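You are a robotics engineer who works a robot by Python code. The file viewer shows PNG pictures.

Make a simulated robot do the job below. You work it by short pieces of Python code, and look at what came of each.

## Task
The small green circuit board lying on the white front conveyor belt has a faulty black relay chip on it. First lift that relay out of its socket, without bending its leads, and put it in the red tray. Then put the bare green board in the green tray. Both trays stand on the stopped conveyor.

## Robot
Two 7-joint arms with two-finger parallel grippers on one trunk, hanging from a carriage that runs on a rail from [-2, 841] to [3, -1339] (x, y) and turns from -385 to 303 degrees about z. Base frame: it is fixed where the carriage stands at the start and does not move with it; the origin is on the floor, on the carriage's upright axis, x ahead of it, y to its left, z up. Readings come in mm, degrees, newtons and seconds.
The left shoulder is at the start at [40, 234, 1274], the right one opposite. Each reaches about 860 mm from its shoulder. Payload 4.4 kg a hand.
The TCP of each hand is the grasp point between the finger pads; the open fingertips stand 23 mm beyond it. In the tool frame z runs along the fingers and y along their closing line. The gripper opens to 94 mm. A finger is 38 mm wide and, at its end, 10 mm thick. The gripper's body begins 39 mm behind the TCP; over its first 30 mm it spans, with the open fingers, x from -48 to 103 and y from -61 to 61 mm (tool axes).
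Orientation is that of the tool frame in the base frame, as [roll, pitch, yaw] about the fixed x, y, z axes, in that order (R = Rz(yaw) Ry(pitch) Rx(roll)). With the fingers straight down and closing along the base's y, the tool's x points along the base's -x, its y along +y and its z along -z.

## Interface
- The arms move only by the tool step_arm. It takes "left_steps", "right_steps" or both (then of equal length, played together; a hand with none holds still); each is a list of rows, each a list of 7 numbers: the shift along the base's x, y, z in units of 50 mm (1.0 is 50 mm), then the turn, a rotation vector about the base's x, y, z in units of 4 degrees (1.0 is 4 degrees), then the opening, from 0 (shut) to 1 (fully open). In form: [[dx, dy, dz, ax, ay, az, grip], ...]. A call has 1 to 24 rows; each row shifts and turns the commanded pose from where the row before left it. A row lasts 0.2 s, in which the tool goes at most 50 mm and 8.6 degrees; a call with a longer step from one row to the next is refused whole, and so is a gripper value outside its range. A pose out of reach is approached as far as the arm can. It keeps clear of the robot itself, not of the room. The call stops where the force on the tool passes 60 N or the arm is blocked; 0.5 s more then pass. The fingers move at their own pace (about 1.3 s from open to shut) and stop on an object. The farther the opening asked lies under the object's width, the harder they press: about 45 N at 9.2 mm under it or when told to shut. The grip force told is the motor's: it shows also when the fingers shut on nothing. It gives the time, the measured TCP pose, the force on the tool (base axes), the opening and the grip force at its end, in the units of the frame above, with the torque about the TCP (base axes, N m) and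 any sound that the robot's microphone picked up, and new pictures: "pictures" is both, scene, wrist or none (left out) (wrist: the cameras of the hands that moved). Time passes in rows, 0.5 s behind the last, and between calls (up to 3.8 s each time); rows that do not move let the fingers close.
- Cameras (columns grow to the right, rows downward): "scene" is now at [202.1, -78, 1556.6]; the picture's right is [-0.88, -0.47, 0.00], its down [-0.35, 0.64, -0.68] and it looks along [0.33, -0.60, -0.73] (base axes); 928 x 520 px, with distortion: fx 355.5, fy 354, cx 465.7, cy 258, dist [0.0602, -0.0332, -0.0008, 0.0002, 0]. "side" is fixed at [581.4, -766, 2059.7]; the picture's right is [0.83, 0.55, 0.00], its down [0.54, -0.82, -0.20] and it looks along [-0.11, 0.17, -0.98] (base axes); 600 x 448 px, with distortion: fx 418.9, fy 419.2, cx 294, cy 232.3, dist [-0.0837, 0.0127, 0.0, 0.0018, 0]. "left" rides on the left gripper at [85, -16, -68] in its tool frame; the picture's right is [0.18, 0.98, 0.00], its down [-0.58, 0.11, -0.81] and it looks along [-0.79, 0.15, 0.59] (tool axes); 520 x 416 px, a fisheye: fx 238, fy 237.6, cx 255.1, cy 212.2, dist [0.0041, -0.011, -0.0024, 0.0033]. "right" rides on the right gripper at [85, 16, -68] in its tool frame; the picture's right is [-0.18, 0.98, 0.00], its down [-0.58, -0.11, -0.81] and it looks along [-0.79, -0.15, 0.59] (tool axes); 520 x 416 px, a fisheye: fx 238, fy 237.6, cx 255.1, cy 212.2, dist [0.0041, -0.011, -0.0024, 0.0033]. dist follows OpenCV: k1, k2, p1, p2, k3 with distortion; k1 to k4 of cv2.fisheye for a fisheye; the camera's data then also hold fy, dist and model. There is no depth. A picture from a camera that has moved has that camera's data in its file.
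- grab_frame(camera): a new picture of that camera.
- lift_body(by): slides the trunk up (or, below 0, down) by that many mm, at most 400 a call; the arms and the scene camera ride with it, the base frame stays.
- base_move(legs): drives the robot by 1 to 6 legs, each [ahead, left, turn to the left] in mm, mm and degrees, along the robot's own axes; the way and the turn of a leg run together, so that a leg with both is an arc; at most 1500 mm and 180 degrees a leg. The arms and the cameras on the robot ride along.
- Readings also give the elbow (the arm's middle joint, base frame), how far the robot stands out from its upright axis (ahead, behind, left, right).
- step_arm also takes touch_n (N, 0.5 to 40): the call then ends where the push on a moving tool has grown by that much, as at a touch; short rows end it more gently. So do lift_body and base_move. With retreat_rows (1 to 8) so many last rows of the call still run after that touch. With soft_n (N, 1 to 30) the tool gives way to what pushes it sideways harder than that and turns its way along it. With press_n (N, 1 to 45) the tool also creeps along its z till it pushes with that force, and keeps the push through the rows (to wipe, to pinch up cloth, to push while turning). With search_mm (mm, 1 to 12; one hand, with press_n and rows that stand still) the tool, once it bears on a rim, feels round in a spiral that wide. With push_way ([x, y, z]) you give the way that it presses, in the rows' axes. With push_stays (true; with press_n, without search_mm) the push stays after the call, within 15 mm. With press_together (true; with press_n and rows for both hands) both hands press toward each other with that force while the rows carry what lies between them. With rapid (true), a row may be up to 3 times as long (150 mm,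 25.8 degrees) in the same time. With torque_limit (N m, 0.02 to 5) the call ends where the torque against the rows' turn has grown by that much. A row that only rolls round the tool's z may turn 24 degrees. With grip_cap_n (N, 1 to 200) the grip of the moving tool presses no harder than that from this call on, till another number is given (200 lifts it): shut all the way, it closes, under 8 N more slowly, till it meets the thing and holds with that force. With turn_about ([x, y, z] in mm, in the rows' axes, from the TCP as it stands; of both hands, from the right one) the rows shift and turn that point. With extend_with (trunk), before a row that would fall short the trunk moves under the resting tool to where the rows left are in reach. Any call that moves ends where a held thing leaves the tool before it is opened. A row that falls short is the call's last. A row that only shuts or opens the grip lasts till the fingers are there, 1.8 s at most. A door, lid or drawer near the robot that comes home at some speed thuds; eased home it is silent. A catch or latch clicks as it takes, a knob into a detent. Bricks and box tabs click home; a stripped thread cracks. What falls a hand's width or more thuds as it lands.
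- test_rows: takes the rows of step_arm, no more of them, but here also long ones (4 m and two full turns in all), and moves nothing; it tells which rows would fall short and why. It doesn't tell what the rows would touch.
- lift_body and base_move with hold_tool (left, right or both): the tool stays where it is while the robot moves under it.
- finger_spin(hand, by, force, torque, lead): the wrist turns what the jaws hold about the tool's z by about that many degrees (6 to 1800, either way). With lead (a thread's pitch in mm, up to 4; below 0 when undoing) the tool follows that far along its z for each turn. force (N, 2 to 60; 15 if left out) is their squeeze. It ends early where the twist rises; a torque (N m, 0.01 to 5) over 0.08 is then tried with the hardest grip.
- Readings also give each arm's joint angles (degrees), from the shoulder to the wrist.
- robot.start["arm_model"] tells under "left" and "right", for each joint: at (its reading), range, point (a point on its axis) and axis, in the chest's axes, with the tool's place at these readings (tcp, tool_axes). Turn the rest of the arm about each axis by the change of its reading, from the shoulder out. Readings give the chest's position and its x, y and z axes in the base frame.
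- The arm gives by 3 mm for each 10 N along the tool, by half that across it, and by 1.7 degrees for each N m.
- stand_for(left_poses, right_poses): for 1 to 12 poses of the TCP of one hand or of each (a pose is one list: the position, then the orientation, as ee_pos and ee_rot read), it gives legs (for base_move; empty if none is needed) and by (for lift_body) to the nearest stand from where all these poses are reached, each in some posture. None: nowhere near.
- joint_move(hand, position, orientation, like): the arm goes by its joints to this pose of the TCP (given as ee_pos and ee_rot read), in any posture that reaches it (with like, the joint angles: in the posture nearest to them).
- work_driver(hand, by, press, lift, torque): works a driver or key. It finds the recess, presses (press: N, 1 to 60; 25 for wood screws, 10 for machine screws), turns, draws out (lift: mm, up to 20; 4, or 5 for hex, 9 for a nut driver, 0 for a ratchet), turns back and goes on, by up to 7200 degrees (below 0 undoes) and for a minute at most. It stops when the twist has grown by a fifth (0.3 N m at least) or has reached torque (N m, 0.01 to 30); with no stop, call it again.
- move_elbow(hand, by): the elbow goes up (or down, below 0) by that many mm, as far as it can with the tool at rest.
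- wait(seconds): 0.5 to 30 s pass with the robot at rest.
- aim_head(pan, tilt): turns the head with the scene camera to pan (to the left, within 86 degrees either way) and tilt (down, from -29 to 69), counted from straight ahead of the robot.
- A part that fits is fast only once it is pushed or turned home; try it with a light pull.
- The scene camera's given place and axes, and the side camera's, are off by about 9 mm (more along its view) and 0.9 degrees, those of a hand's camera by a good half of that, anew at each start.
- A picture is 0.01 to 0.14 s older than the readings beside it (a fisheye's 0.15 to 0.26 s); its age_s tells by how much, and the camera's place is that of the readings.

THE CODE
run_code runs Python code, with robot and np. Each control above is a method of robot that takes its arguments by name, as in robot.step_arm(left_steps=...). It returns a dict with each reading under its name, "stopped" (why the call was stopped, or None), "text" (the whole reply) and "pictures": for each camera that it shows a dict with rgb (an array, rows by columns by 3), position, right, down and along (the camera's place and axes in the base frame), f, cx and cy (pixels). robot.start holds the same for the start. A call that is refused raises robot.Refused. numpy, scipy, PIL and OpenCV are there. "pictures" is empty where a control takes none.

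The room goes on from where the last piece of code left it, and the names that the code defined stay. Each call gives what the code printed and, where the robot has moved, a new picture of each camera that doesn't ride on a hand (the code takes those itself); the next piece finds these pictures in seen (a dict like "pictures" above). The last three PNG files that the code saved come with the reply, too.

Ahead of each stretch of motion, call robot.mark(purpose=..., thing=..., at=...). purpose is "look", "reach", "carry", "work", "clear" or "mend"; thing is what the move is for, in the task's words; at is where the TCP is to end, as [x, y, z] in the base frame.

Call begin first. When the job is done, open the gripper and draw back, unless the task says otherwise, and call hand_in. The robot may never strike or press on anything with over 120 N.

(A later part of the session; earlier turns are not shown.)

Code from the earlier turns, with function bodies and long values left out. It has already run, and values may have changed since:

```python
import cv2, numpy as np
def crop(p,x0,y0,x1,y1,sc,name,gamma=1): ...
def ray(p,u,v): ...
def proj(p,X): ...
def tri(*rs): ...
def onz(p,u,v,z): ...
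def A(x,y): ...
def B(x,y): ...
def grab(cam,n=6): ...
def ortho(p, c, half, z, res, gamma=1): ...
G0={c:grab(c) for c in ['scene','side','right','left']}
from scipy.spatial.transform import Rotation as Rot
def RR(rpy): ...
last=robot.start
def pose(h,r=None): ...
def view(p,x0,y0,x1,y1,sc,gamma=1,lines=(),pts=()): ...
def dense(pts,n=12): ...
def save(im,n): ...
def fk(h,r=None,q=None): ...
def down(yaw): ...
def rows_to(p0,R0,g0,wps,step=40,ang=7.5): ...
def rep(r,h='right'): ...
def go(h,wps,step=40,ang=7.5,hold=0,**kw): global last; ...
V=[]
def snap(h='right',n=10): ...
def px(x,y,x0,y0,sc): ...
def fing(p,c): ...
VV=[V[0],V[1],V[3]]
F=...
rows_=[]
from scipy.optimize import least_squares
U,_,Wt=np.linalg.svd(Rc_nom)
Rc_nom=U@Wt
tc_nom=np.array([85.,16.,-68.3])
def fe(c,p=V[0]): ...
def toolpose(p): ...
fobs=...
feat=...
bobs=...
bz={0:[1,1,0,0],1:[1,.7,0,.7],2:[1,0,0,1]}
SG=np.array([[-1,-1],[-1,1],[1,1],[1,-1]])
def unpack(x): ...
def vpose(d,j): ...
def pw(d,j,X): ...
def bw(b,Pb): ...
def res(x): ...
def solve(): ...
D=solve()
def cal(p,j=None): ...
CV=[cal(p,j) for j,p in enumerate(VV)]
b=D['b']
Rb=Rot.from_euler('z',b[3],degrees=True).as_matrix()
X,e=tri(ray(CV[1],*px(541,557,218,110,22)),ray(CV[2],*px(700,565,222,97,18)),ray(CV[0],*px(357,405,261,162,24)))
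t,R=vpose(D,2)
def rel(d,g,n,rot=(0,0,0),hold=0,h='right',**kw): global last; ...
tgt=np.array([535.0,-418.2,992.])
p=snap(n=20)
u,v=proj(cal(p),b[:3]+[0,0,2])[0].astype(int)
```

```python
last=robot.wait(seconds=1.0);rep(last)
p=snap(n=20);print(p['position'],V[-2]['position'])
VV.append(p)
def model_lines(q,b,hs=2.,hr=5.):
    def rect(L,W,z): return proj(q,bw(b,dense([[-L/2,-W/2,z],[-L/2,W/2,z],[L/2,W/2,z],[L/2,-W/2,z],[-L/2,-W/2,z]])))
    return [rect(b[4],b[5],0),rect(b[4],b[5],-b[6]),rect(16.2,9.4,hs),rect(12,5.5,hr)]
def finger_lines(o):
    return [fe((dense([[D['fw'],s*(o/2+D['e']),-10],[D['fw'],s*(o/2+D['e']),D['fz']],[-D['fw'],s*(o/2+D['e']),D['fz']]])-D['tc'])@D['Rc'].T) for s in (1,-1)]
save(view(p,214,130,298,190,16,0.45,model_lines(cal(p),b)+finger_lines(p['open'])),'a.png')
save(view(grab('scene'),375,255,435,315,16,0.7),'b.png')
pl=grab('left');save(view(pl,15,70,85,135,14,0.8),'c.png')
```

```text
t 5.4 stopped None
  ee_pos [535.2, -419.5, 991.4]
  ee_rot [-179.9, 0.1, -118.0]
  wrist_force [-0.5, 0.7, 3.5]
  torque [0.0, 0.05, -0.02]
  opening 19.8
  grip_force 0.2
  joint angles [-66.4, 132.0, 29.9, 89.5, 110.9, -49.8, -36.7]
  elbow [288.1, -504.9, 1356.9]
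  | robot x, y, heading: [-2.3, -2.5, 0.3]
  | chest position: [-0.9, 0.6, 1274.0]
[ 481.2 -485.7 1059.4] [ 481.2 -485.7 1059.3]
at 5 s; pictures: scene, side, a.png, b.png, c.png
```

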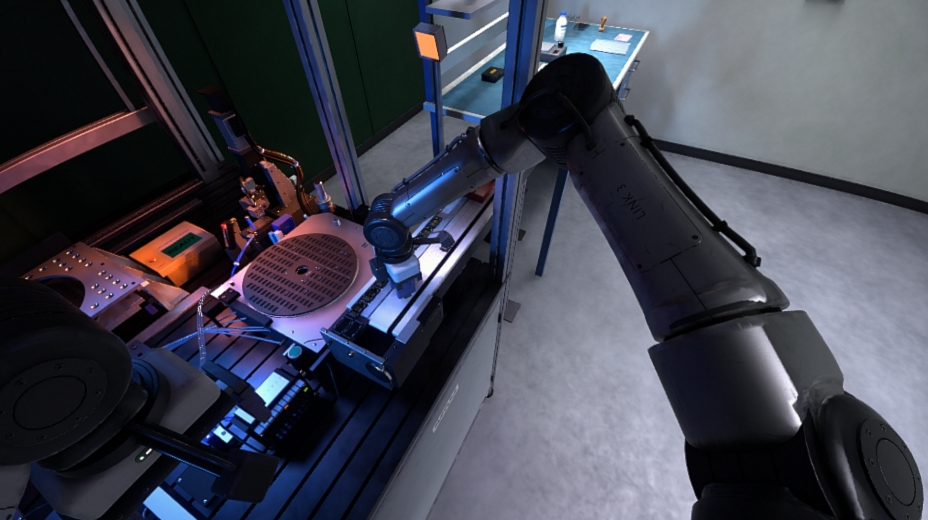

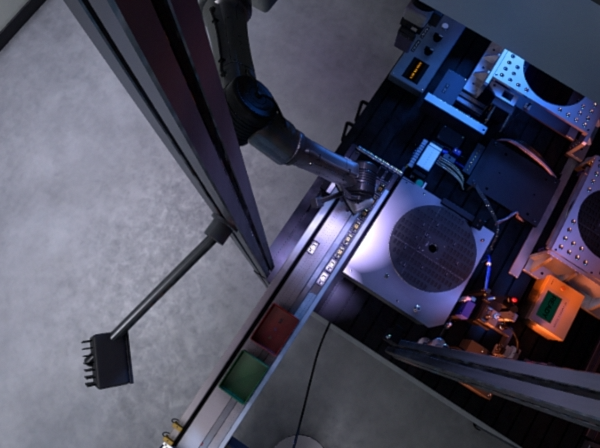

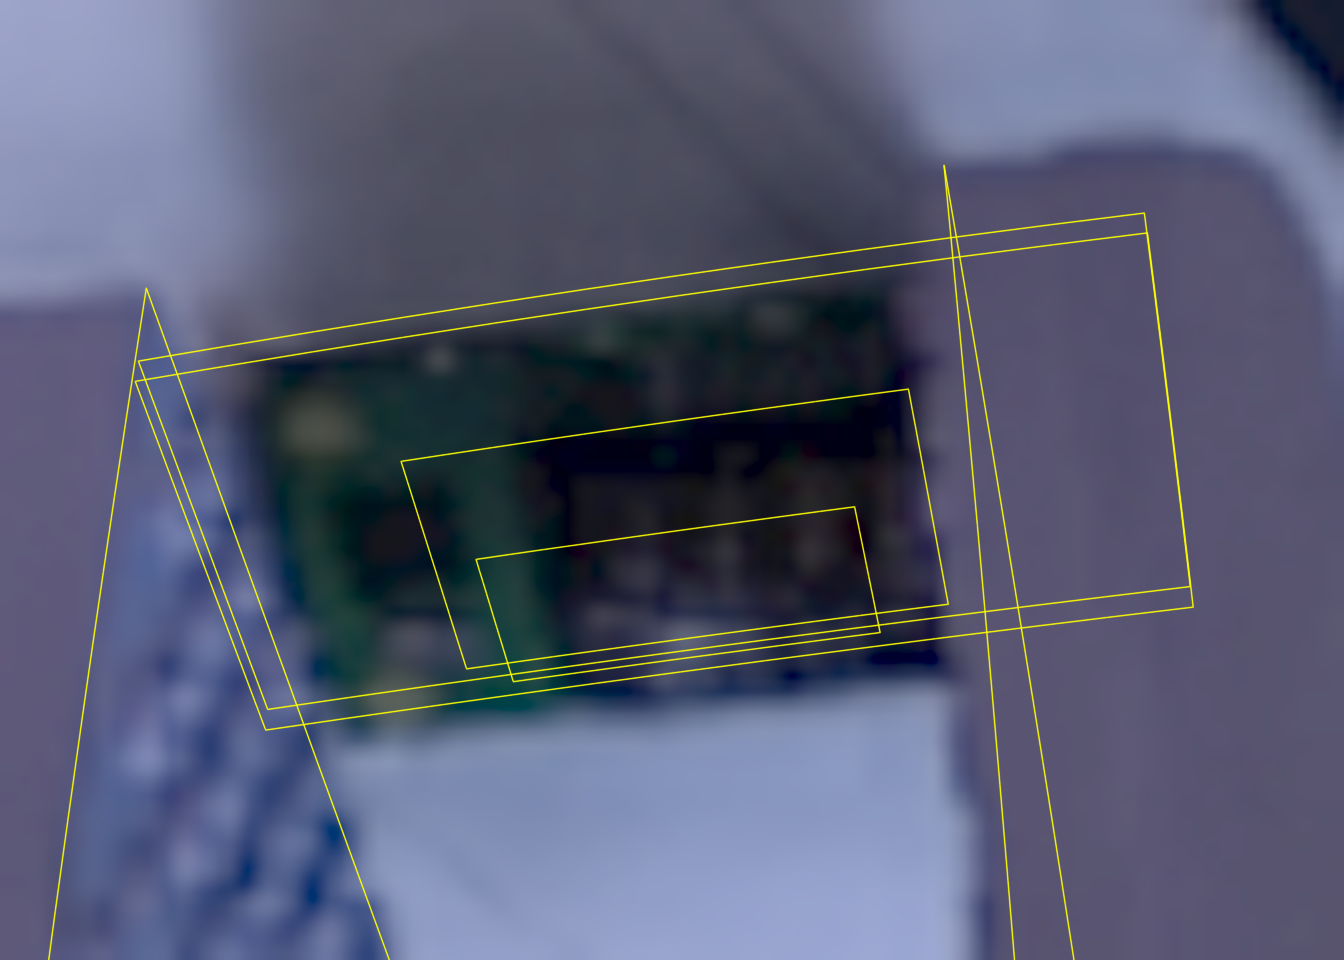

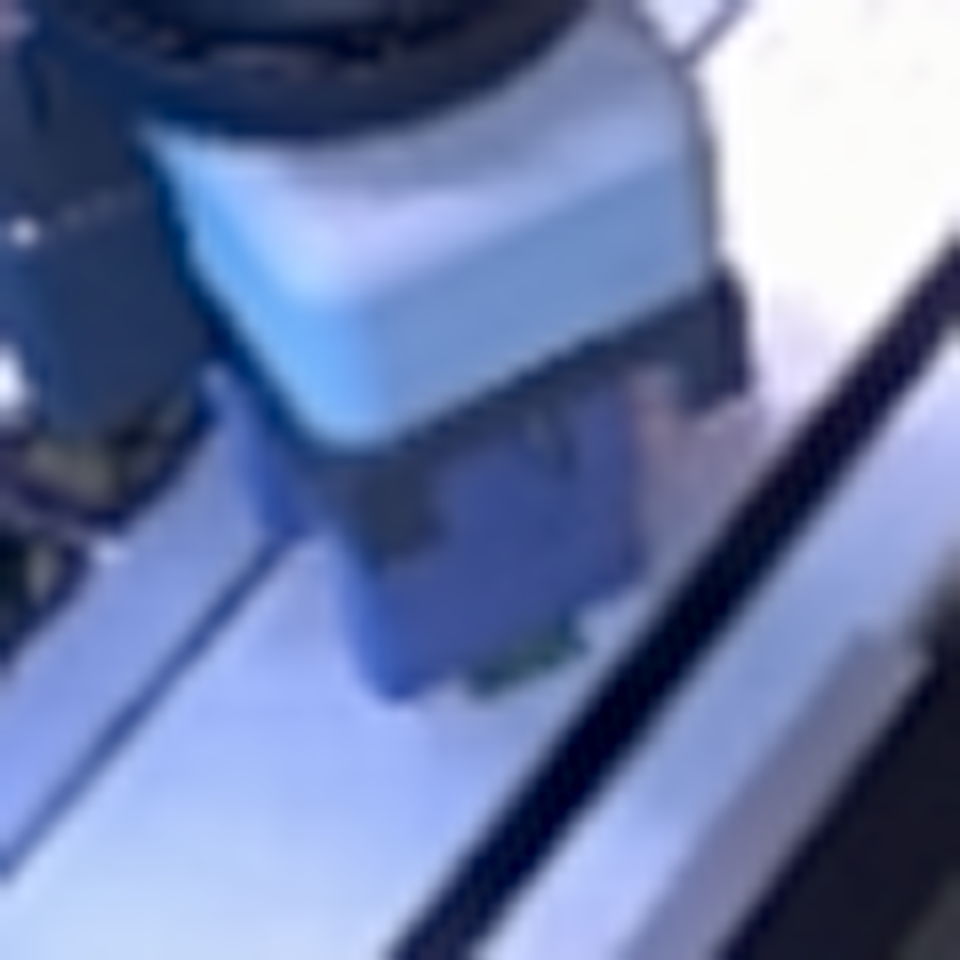

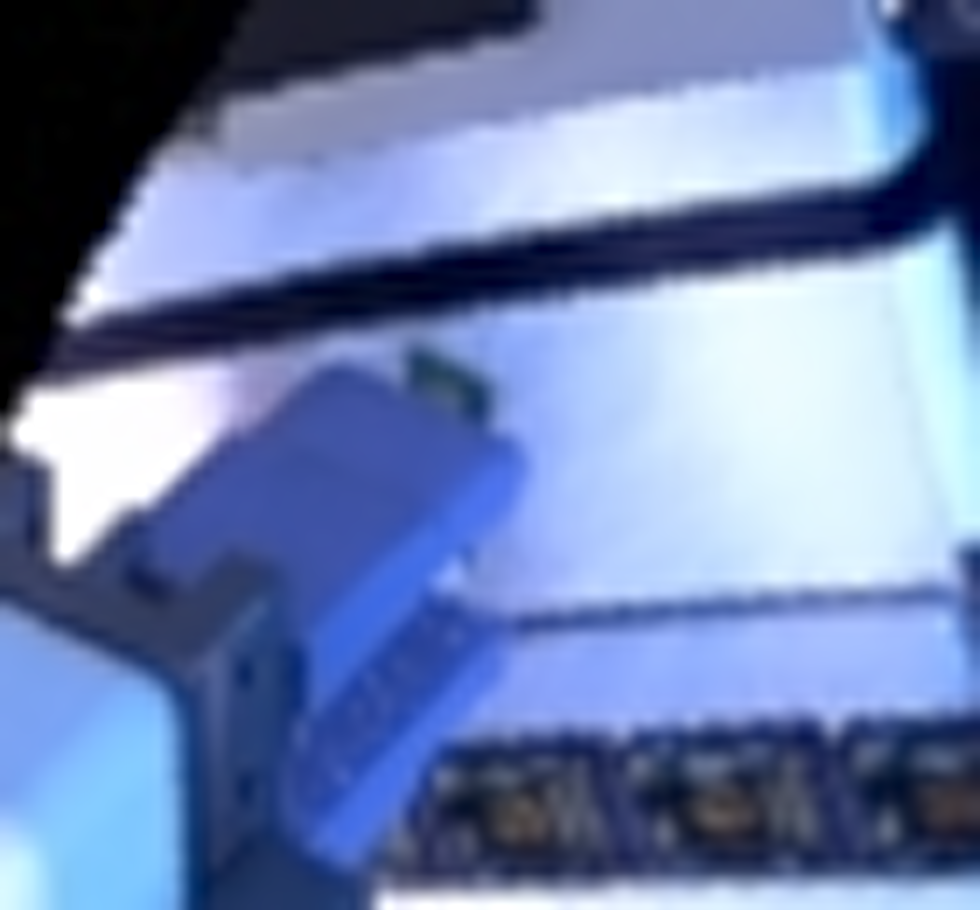

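```python
pc=grab('scene',10)
a=[view(q,36,88,60,116,20,0.9) for q in (G0['left'],pl)]
c=[view(q,392,278,416,306,20,0.9) for q in (G0['scene'],pc)]
save(np.vstack([np.hstack(a+[(a[0]//2+a[1]//2)]),np.hstack(c+[(c[0]//2+c[1]//2)])]),'a.png')
q=cal(p)
row=[]
for k,X in zip(feat,D['X']):
    uv=proj(q,X)[0];c=np.round(uv).astype(int);print(k,uv,c)
    row.append(view(p,c[0]-15,c[1]-15,c[0]+16,c[1]+16,10,0.5,pts=[c]))
save(np.hstack(row),'b.png')
o=[ortho(z,(535,-430),90,958,0.3,0.6) for z in (CV[1],CV[2],q)]
save(np.vstack([np.hstack(o[:2]),np.hstack([o[2],o[1]//2+o[2]//2])]),'c.png')
```

```text
hole [129.12 255.75] [129 256]
pin [ 48.48 188.04] [ 48 188]
rail [371.46 216.92] [371 217]
brk2 [408.95 184.4 ] [409 184]
beltN [357.39 216.71] [357 217]
at 5 s; pictures: a.png, b.png, c.png
```

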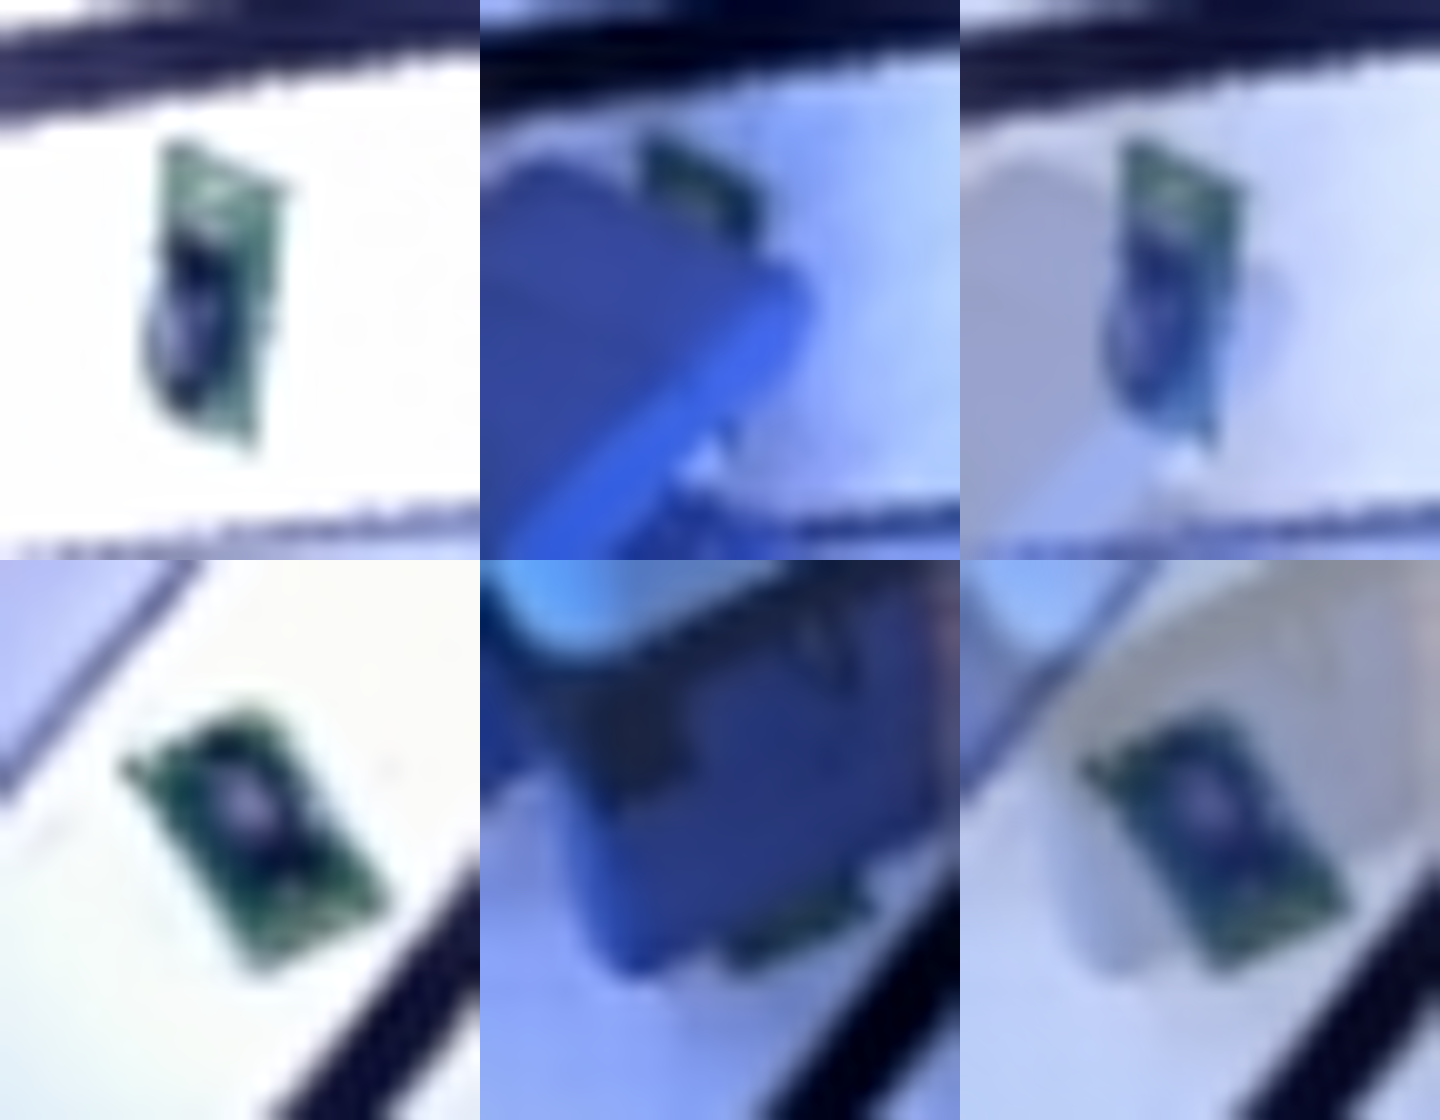

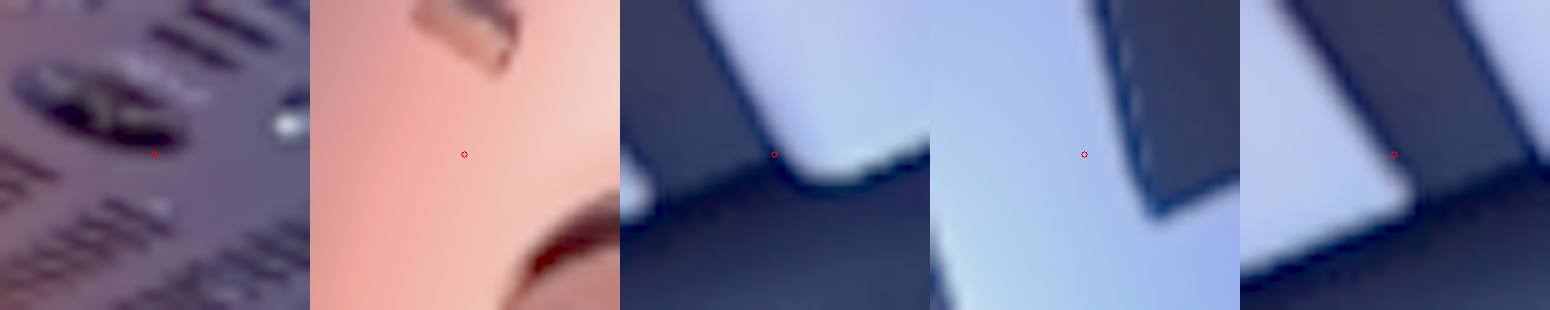

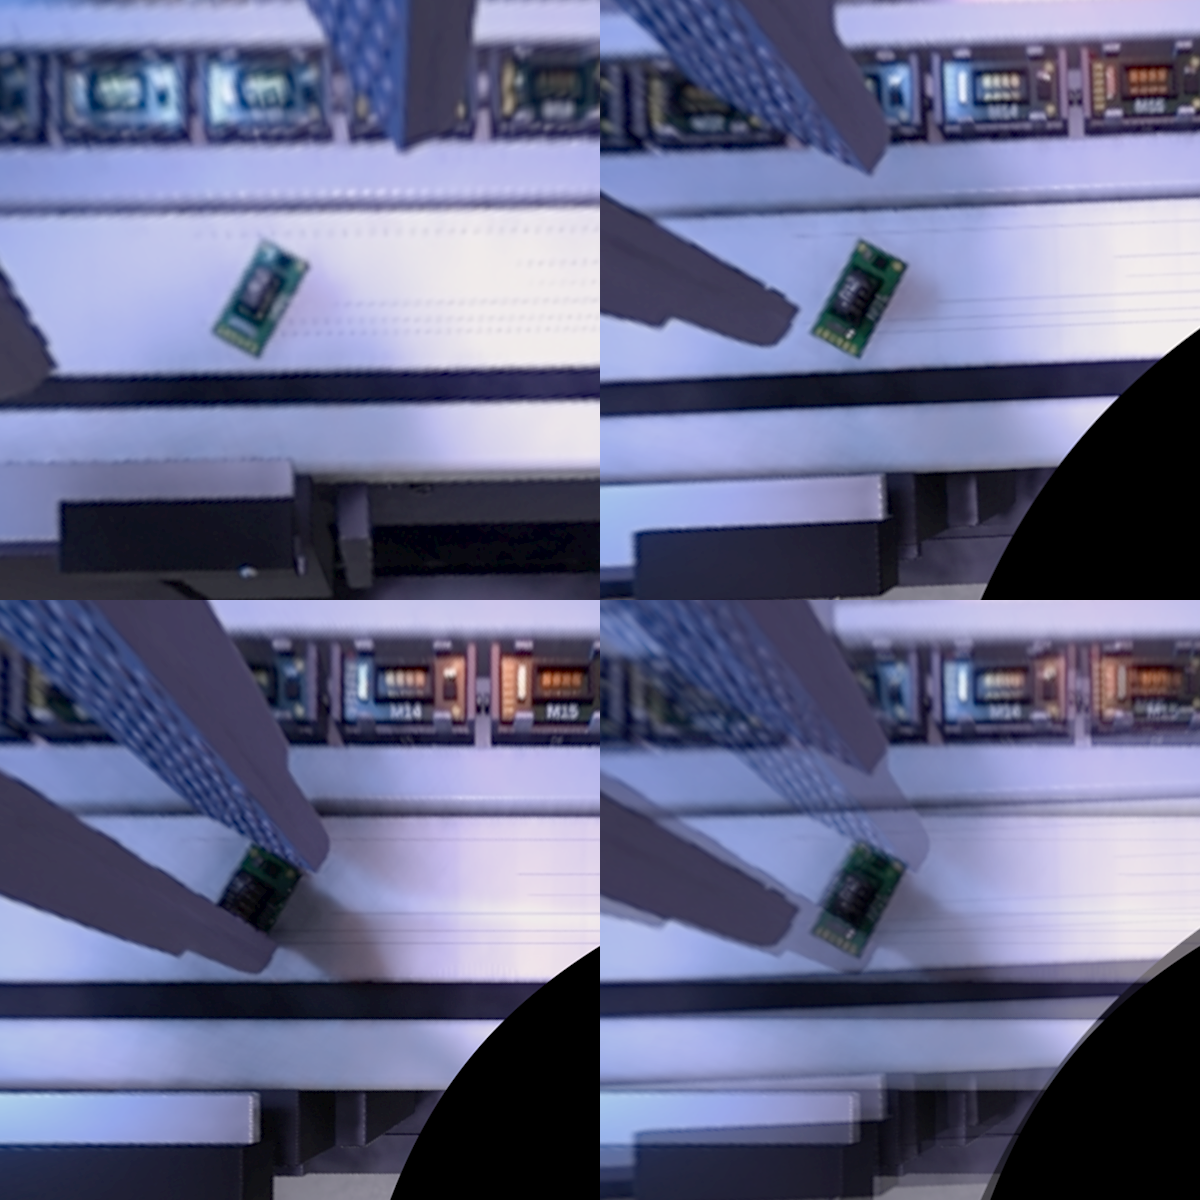

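```python
def cp(x,y,c): return px(x,y,c[0]-15,c[1]-15,10)
feat['hole'][3]=cp(102,107,(129,256));feat['pin'][3]=cp(468-310,22,(48,188));feat['rail'][3]=cp(805-620,192,(371,217));feat['brk2'][3]=cp(1153-930,225,(409,184));feat['beltN'][3]=cp(1422-1240,200,(357,217))
# gold pads on the board's far end, in the board's top plane
pads={0:{1:px(200,590,218,110,22),2:px(277,424,222,97,18),3:px(322,428,214,130,16)},1:{1:px(390,755,218,110,22),2:px(354,692,222,97,18),3:px(397,705,214,130,16)}}
fobs+= [(19.8,-1,1,px(152,295,214,130,16)),(19.8,1,1,px(922,165,214,130,16))]
b3=[px(340,755,214,130,16),px(228,368,214,130,16)]
TP=[toolpose(p) for p in VV]
def unpack(x):
    d={'tc':tc_nom+x[:3],'Rc':Rot.from_rotvec(np.radians(x[3:6])).as_matrix()@Rc_nom,'e':x[6],'fw':x[7],'fz':x[8],'b':x[9:16],'lag':x[16:18],'pad':x[18:22].reshape(2,2)}
    n=len(VV);d['dp']=x[22:22+6*n].reshape(n,6);d['X']=x[22+6*n:].reshape(-1,3);return d
def vpose(d,j):
    t,R=TP[j]
    if j in(1,2):
        l=d['lag'][j-1];t0,R0=TP[j-1];t=t+l*(t0-t);R=Rot.from_rotvec(l*Rot.from_matrix(R0@R.T).as_rotvec()).as_matrix()@R
    return t+d['dp'][j,:3],Rot.from_rotvec(np.radians(d['dp'][j,3:])).as_matrix()@R
def res(x):
    d=unpack(x);sg=np.tile([.4,.4,.4,.1,.1,.1],(len(VV),1));sg[1:3]=[2,2,2,.4,.4,.5]
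    r=[x[:3]/4,x[3:6]/.5,[(d['e']-.6)/1.,(d['fw']-18.5)/.6,(d['fz']-22.7)/.4,(d['b'][6]-1.4)/.4],(d['dp']/sg).ravel()]
    for o,sy,sx,uv in fobs: r.append((fe((np.array([sx*d['fw'],sy*(o/2+d['e']),d['fz']])-d['tc'])@d['Rc'].T)[0]-uv)/(.5 if sx>0 else np.array([.7,2.])))
    for X,f in zip(d['X'],feat.values()):
        for j,uv in f.items(): r.append((pw(d,j,X)[0]-uv)/.6)
    b=d['b']
    for j in bobs: r.append(((pw(d,j,bw(b,np.c_[SG*b[4:6]/2,-np.array(bz[j])*b[6]]))-bobs[j])/(.7 if j==0 else .4)).ravel())
    r.append(((pw(d,3,bw(b,np.c_[SG[2:]*b[4:6]/2,[0,-b[6]]]))-b3)/.5).ravel())
    for k in pads:
        for j,uv in pads[k].items(): r.append((pw(d,j,bw(b,[*d['pad'][k],0]))[0]-uv)/.3)
    return np.concatenate(r)
def solve():
    x0=np.r_[np.zeros(6),.6,18.5,22.7,537,-418.5,958,-28.8,33.4,17,1.4,0,0,14,-6,14,6,np.zeros(6*len(VV)),np.ravel(D['X'])]
    s=least_squares(res,x0);sd=np.sqrt(np.diag(np.linalg.inv(s.jac.T@s.jac)))
    print('chi2',2*s.cost,'dof',len(s.fun)-len(s.x));print(s.x[:22]);print(sd[:22]);return unpack(s.x)
D=solve();print(D['dp']);print(D['X'])
for o,sy,sx,uv in fobs: print(o,sy,sx,fe((np.array([sx*D['fw'],sy*(o/2+D['e']),D['fz']])-D['tc'])@D['Rc'].T)[0]-uv)
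CV=[cal(p,j) for j,p in enumerate(VV)]
b=D['b'];Rb=Rot.from_euler('z',b[3],degrees=True).as_matrix()
t,R=vpose(D,3);print('tcp',t,'board in tool',(b[:3]-t)@R)
X,e=tri(ray(CV[1],*px(541,557,218,110,22)),ray(CV[2],*px(700,565,222,97,18)),ray(CV[0],*px(357,405,261,162,24)));print('relay top',X,(X-b[:3])@Rb,e)
save(view(VV[3],214,130,298,190,16,0.45,model_lines(CV[3],b)+finger_lines(19.8)),'a.png')
save(view(VV[2],222,97,298,150,18,0.5,model_lines(CV[2],b)),'b.png')
save(view(VV[3],10,80,170,200,8,0.6),'c.png')
```

```text
chi2 37.740703336266 dof 75
[  -4.51   -1.65    7.42    0.15   -0.47   -0.13    1.03   18.47   22.63
  531.37 -417.19  961.86  -29.71   32.42   16.27    1.13    0.03    0.08
   13.83   -6.04   13.94    6.15]
[0.51 0.43 0.62 0.17 0.19 0.15 0.15 0.27 0.4  0.82 0.93 1.44 0.4  0.41
 0.33 0.32 0.01 0.01 0.23 0.22 0.23 0.24]
[[ 0.01  0.06  0.    0.02  0.    0.02]
 [ 0.32  1.09 -0.31 -0.12  0.09 -0.17]
 [ 0.38  0.17 -0.39  0.2  -0.1  -0.09]
 [-0.04 -0.11  0.03  0.   -0.01  0.01]]
[[ 808.77 -380.18  916.58]
 [ 729.6  -521.42  913.49]
 [ 498.17 -325.5   964.31]
 [ 465.83 -364.32  978.63]
 [ 509.27 -323.45  958.82]]
94 -1 1 [0.25 0.59]
94 1 1 [0.23 0.11]
51.5 -1 1 [-0.25 -0.26]
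51.5 1 1 [-0.65 -0.22]
26.5 -1 1 [ 0.11 -0.04]
26.5 1 1 [-0.35  0.23]
94 -1 -1 [-0.07 -1.1 ]
51.5 -1 -1 [ 0.83 -1.51]
26.5 -1 -1 [-0.91 -1.22]
94 1 -1 [-0.15  4.32]
19.8 -1 1 [-0.06 -0.47]
19.8 1 1 [0.84 0.09]
tcp [ 535.21 -418.9   991.35] board in tool [ 0.33  4.24 29.48]
relay top [ 531.08 -417.3   966.5 ] [-0.2  -0.24  4.64] [0.5, 0.3, 0.5]
at 5 s; pictures: a.png, b.png, c.png
```

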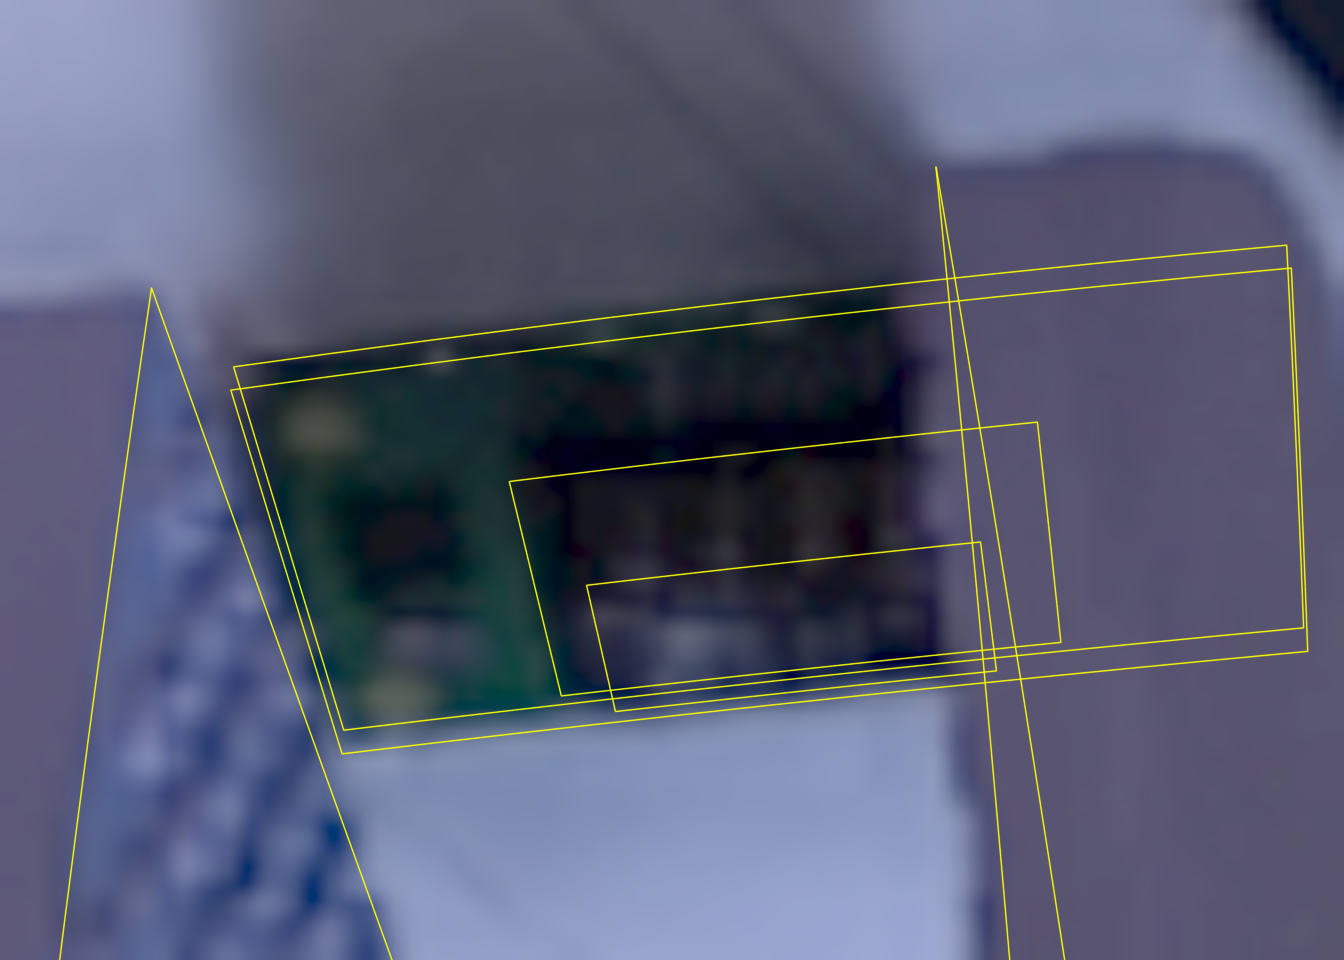

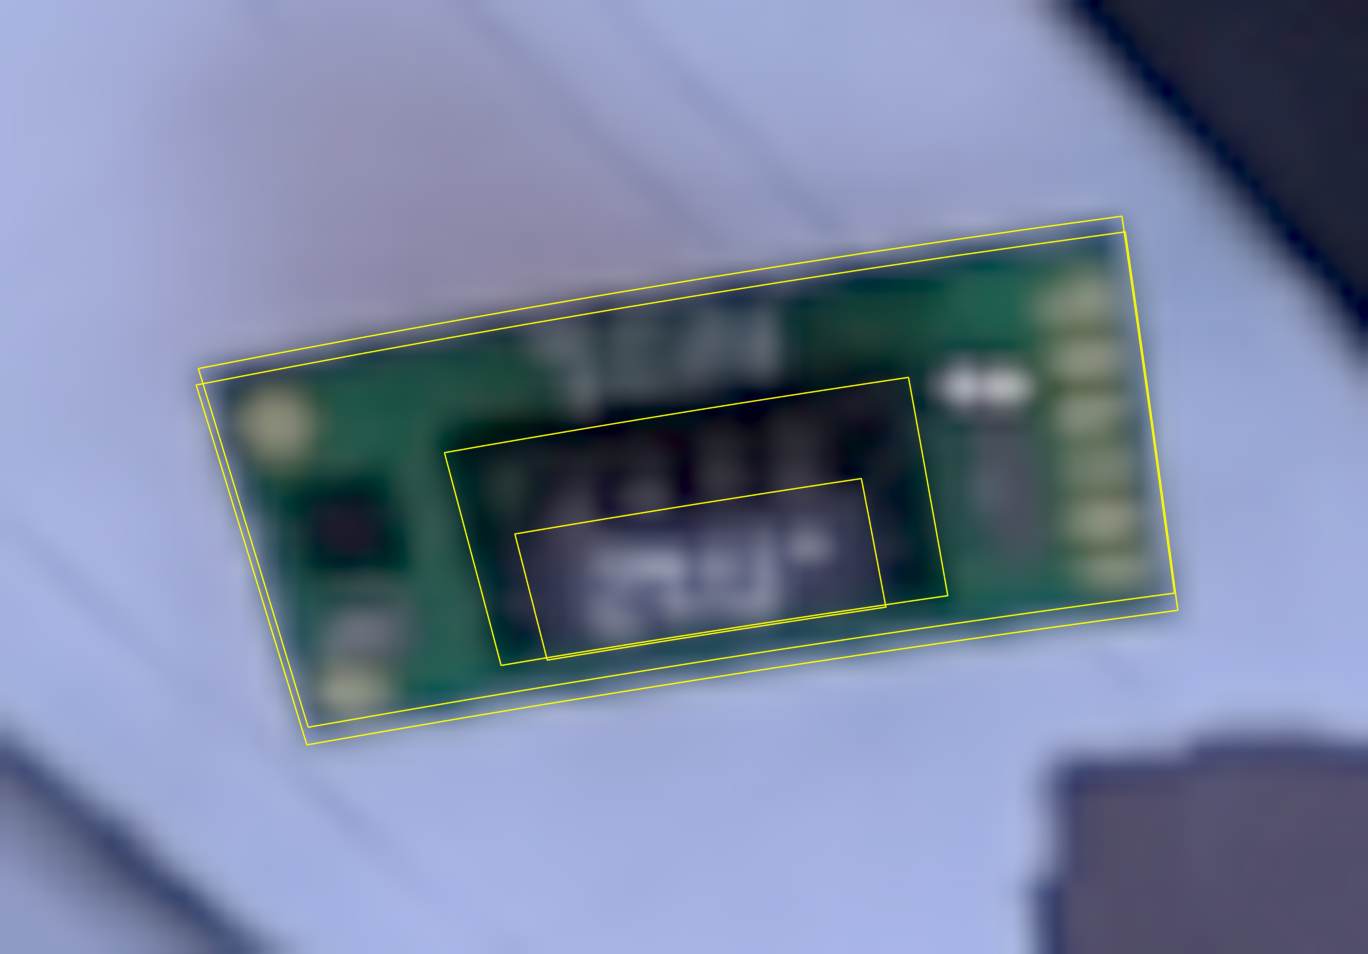

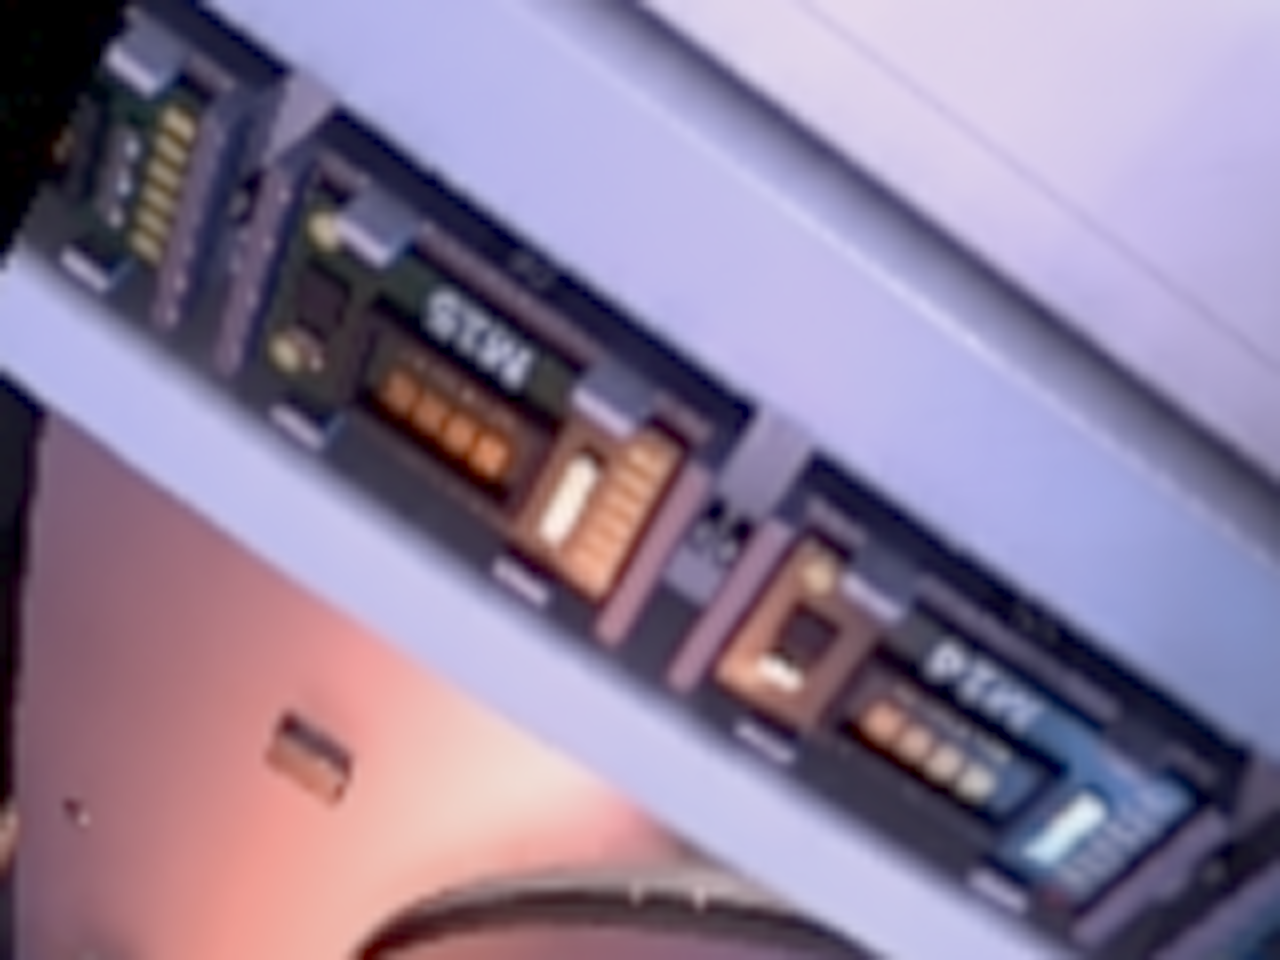

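```python
def rows(steps,h='right',**kw):
    global last
    rr=[[float(s[0]/50),float(s[1]/50),float(s[2]/50),float(s[3]/4),float(s[4]/4),float(s[5]/4),float(s[6])] for s in steps]
    last=robot.step_arm(**{h+'_steps':rr},**kw);rep(last,h);return last
g=20/94
robot.mark(purpose='reach',thing='black relay chip',at=[531.0,-417.6,989])
rows([[0,0,1.3,0,0,0,g],[0,0,1.2,0,0,0,g],[-2.11,.67,0,0,0,-.85,g],[-2.11,.66,0,0,0,-.85,g],[0,0,-1.3,0,0,0,g],[0,0,-1.3,0,0,0,g],[0,0,-1.3,0,0,0,g]]+[[0]*6+[g]]*3)
p=snap(n=20);q=cal(p);print(toolpose(p)[0])
save(view(p,214,130,298,190,16,0.45,model_lines(q,b,2.1,5.8)+finger_lines(p['open'])),'a.png')
save(view(p,214,130,298,190,16,0.4),'b.png')
pl=grab('left');save(view(pl,15,70,85,135,14,0.8),'c.png')
```

```text
t 7.5 stopped None
  ee_pos [530.3, -417.6, 989.9]
  ee_rot [-179.9, 0.0, -119.4]
  wrist_force [-0.1, 0.1, -0.5]
  torque [0.0, -0.02, -0.01]
  opening 19.8
  grip_force 0.0
  joint angles [-66.0, 131.8, 29.2, 90.8, 110.2, -49.2, -34.3]
  elbow [289.3, -505.3, 1354.9]
  | right joints allow a turn about the tool's z of: [220.0, -140.0]
  | robot x, y, heading: [-2.3, -2.5, 0.3]
  | chest position: [-1.0, 0.8, 1274.0]
[ 530.5  -417.84  990.17]
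at 8 s; pictures: scene, side, a.png, b.png, c.png
```

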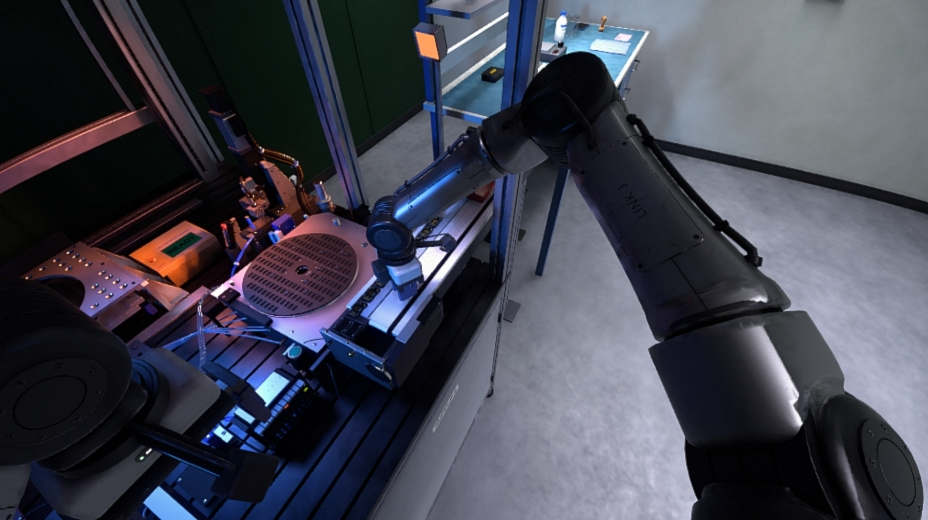

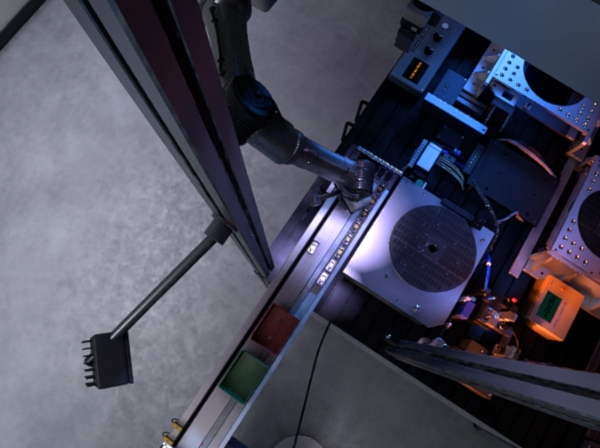

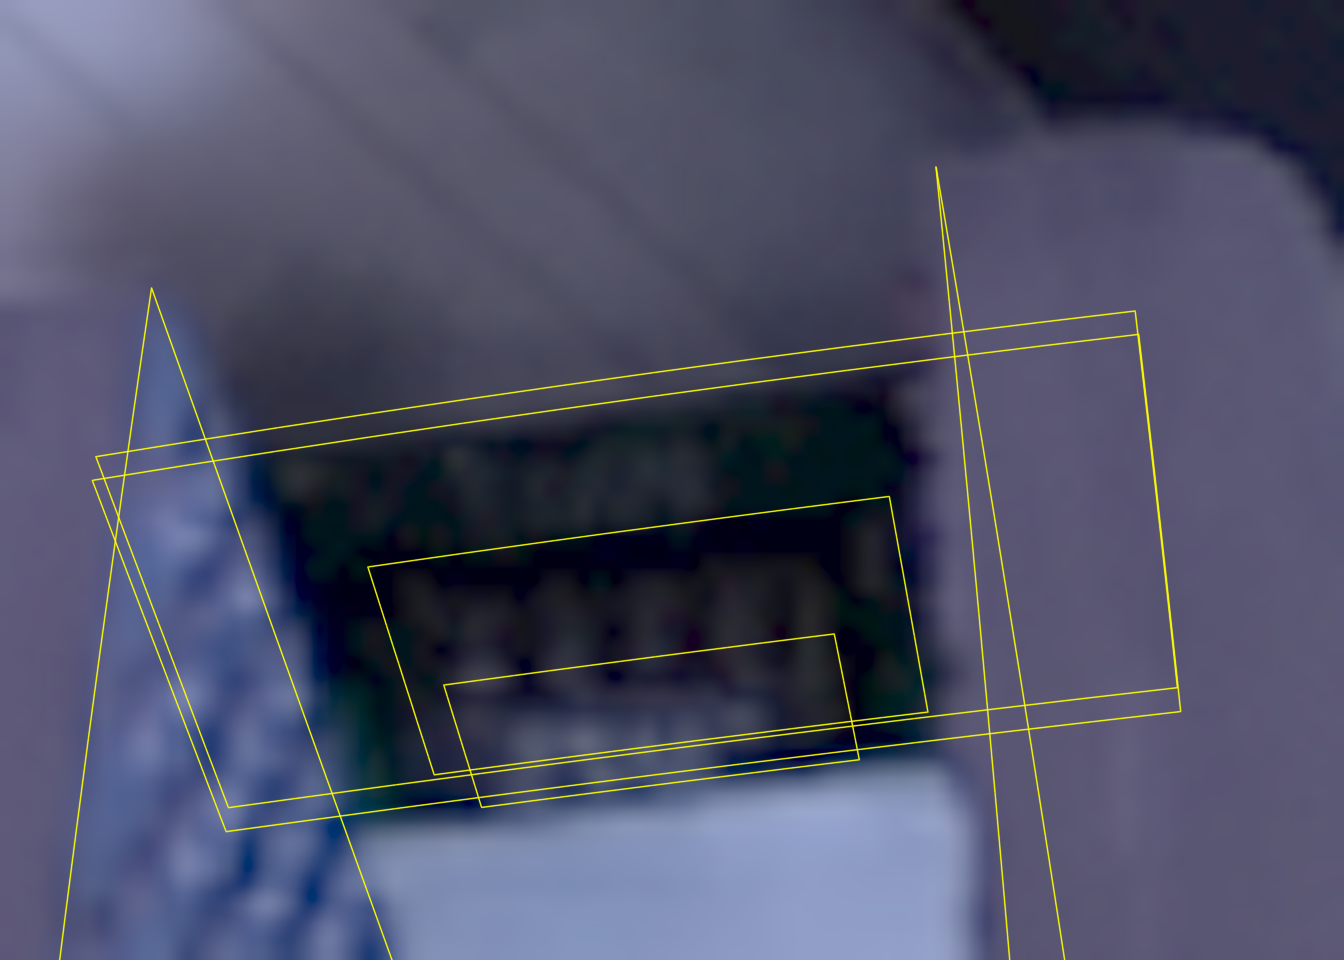

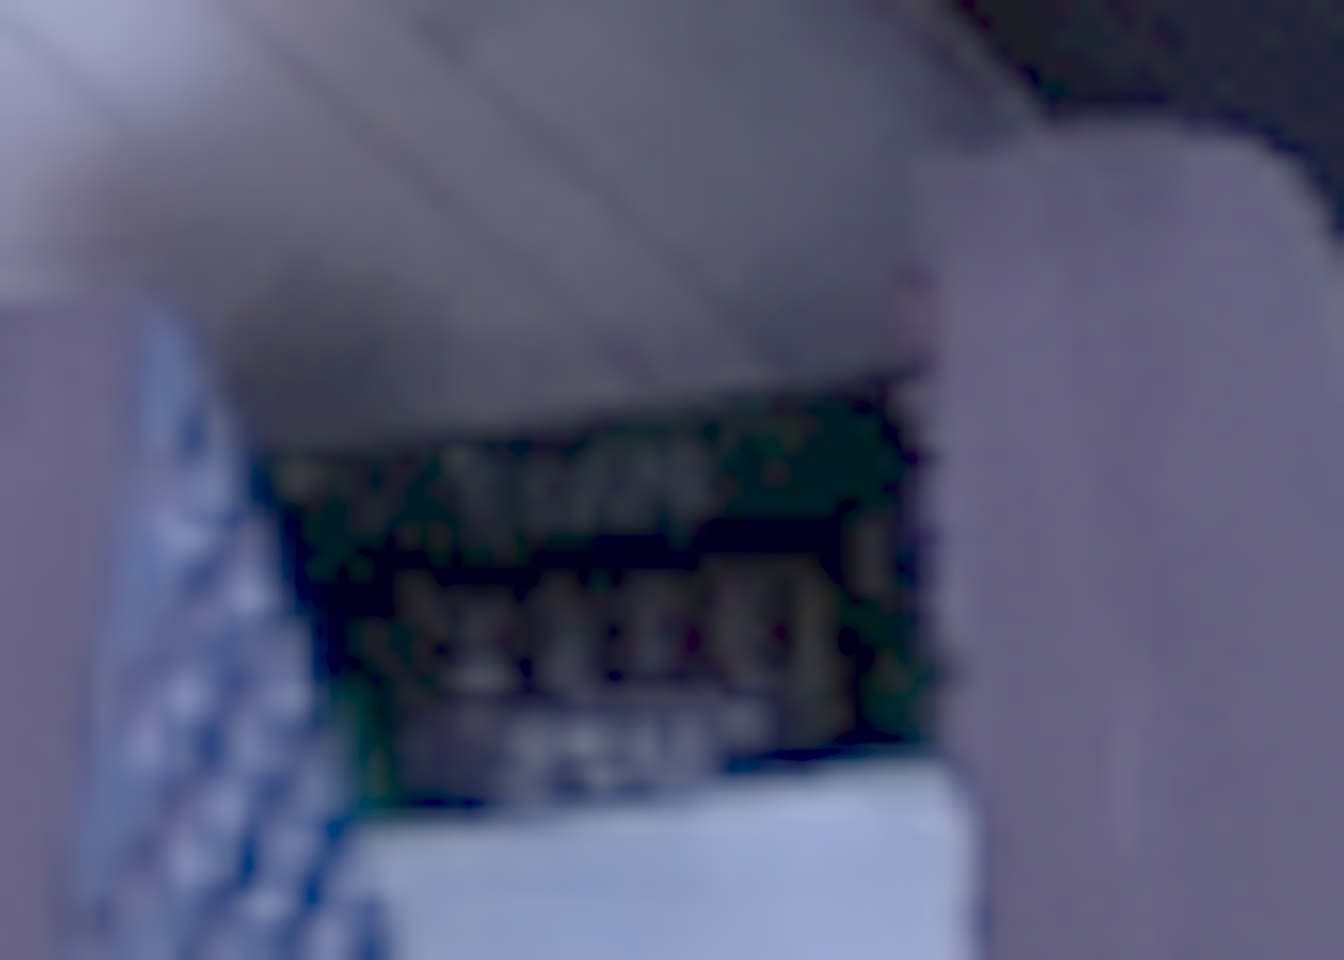

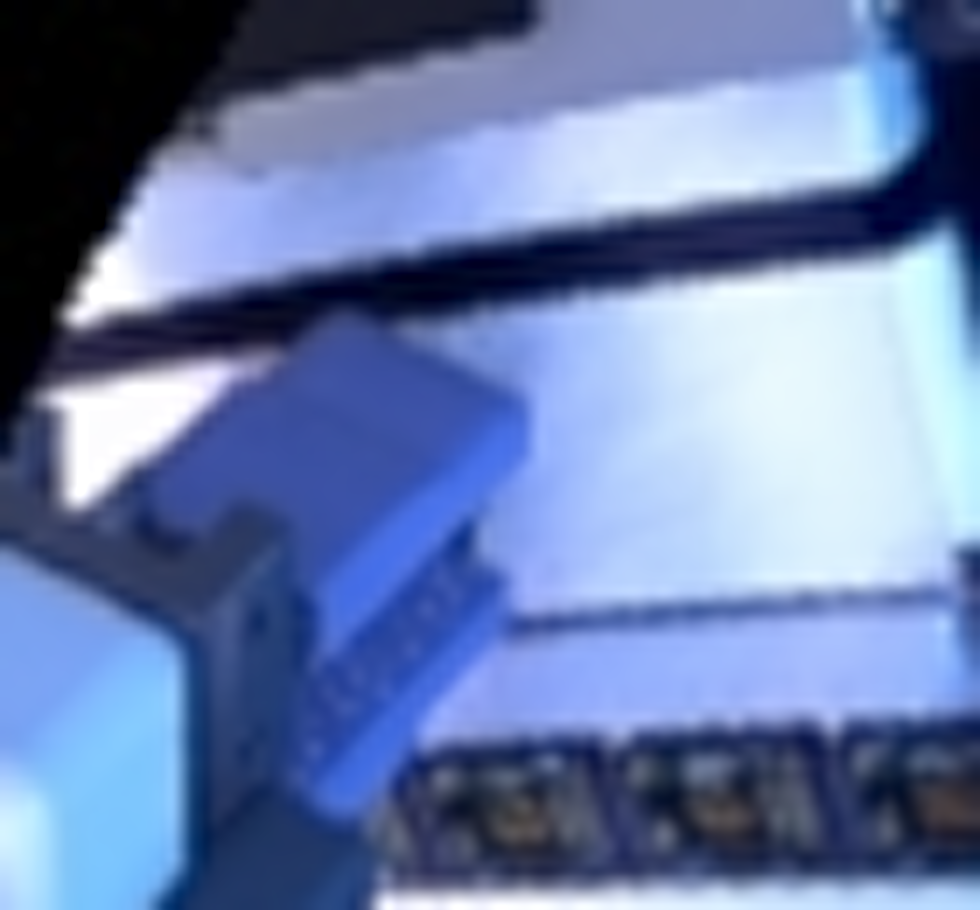

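```python
def gray(p): 
    g=cv2.cvtColor(p['rgb'],cv2.COLOR_RGB2GRAY).astype(np.float32);return (255*(g/255)**.6).astype(np.uint8)
ref=VV[3];qref=CV[3];tref,Rref=vpose(D,3)
g0=gray(ref)
pts=cv2.goodFeaturesToTrack(g0,400,0.02,4).reshape(-1,2)
XW=[];UV=[]
for uv in pts:
    if 160<uv[0]<340 and uv[1]>130 or uv[1]>255: continue
    if np.hypot(uv[0]-258,uv[1]-210)>250: continue
    o,d=ray(qref,*uv)
    if d[2]>-.2: continue
    X=onz(qref,*uv,964)
    if 570<X[0]<603: XW.append(X);UV.append(uv);continue
    X=onz(qref,*uv,915)
    if 690<X[0]<900 and -600<X[1]<-280: XW.append(X);UV.append(uv);continue
    X=onz(qref,*uv,978.6)
    if 445<X[0]<478 and -450<X[1]<-360: XW.append(X);UV.append(uv)
for k,X in zip(feat,D['X']): 
    uv=feat[k][3];XW.append(onz(qref,*uv,X[2]));UV.append(uv)
XW=np.array(XW);UV=np.array(UV,np.float32)
def locate(p):
    t0,R0=toolpose(p)
    f=lambda x:fe(((XW-t0-x[:3])@(Rot.from_rotvec(np.radians(x[3:])).as_matrix()@R0)-D['tc'])@D['Rc'].T)
    n,st,er=cv2.calcOpticalFlowPyrLK(g0,gray(p),UV.reshape(-1,1,2),f(np.zeros(6)).astype(np.float32).reshape(-1,1,2),winSize=(11,11),maxLevel=1,flags=cv2.OPTFLOW_USE_INITIAL_FLOW)
    n=n.reshape(-1,2);ok=st.ravel()>0
    s=least_squares(lambda x:(f(x)-n)[ok].ravel(),np.zeros(6),loss='soft_l1',f_scale=.2)
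    print('n',ok.sum(),'med',np.median(abs(s.fun)).round(2),'dx',s.x,'sd',.2*np.sqrt(np.diag(np.linalg.inv(s.jac.T@s.jac))))
    return t0+s.x[:3],Rot.from_rotvec(np.radians(s.x[3:])).as_matrix()@R0
def calp(p,t,R):
    q=dict(p);q['position']=t+R@D['tc'];M=D['Rc']@R.T;q['right'],q['down'],q['along']=M;return q
t,R=locate(p);print(t,t-tref,Rot.from_matrix(R).as_euler('xyz',degrees=True),'board in tool',(b[:3]-t)@R)
save(view(p,214,130,298,190,16,0.45,model_lines(calp(p,t,R),b,2.1,5.8)+finger_lines(p['open'])),'a.png')
save(view(ref,0,0,520,416,2,0.6,pts=UV),'b.png')
```

```text
n 176 med 0.21 dx [-1.18  0.39 -1.45 -0.02  0.03  0.05] sd [0.05 0.03 0.05 0.03 0.01 0.01]
[ 529.32 -417.46  988.72] [-5.89  1.45 -2.63] [-179.93   -0.02 -119.3 ] board in tool [-1.25 -1.63 26.86]
at 8 s; pictures: a.png, b.png
```

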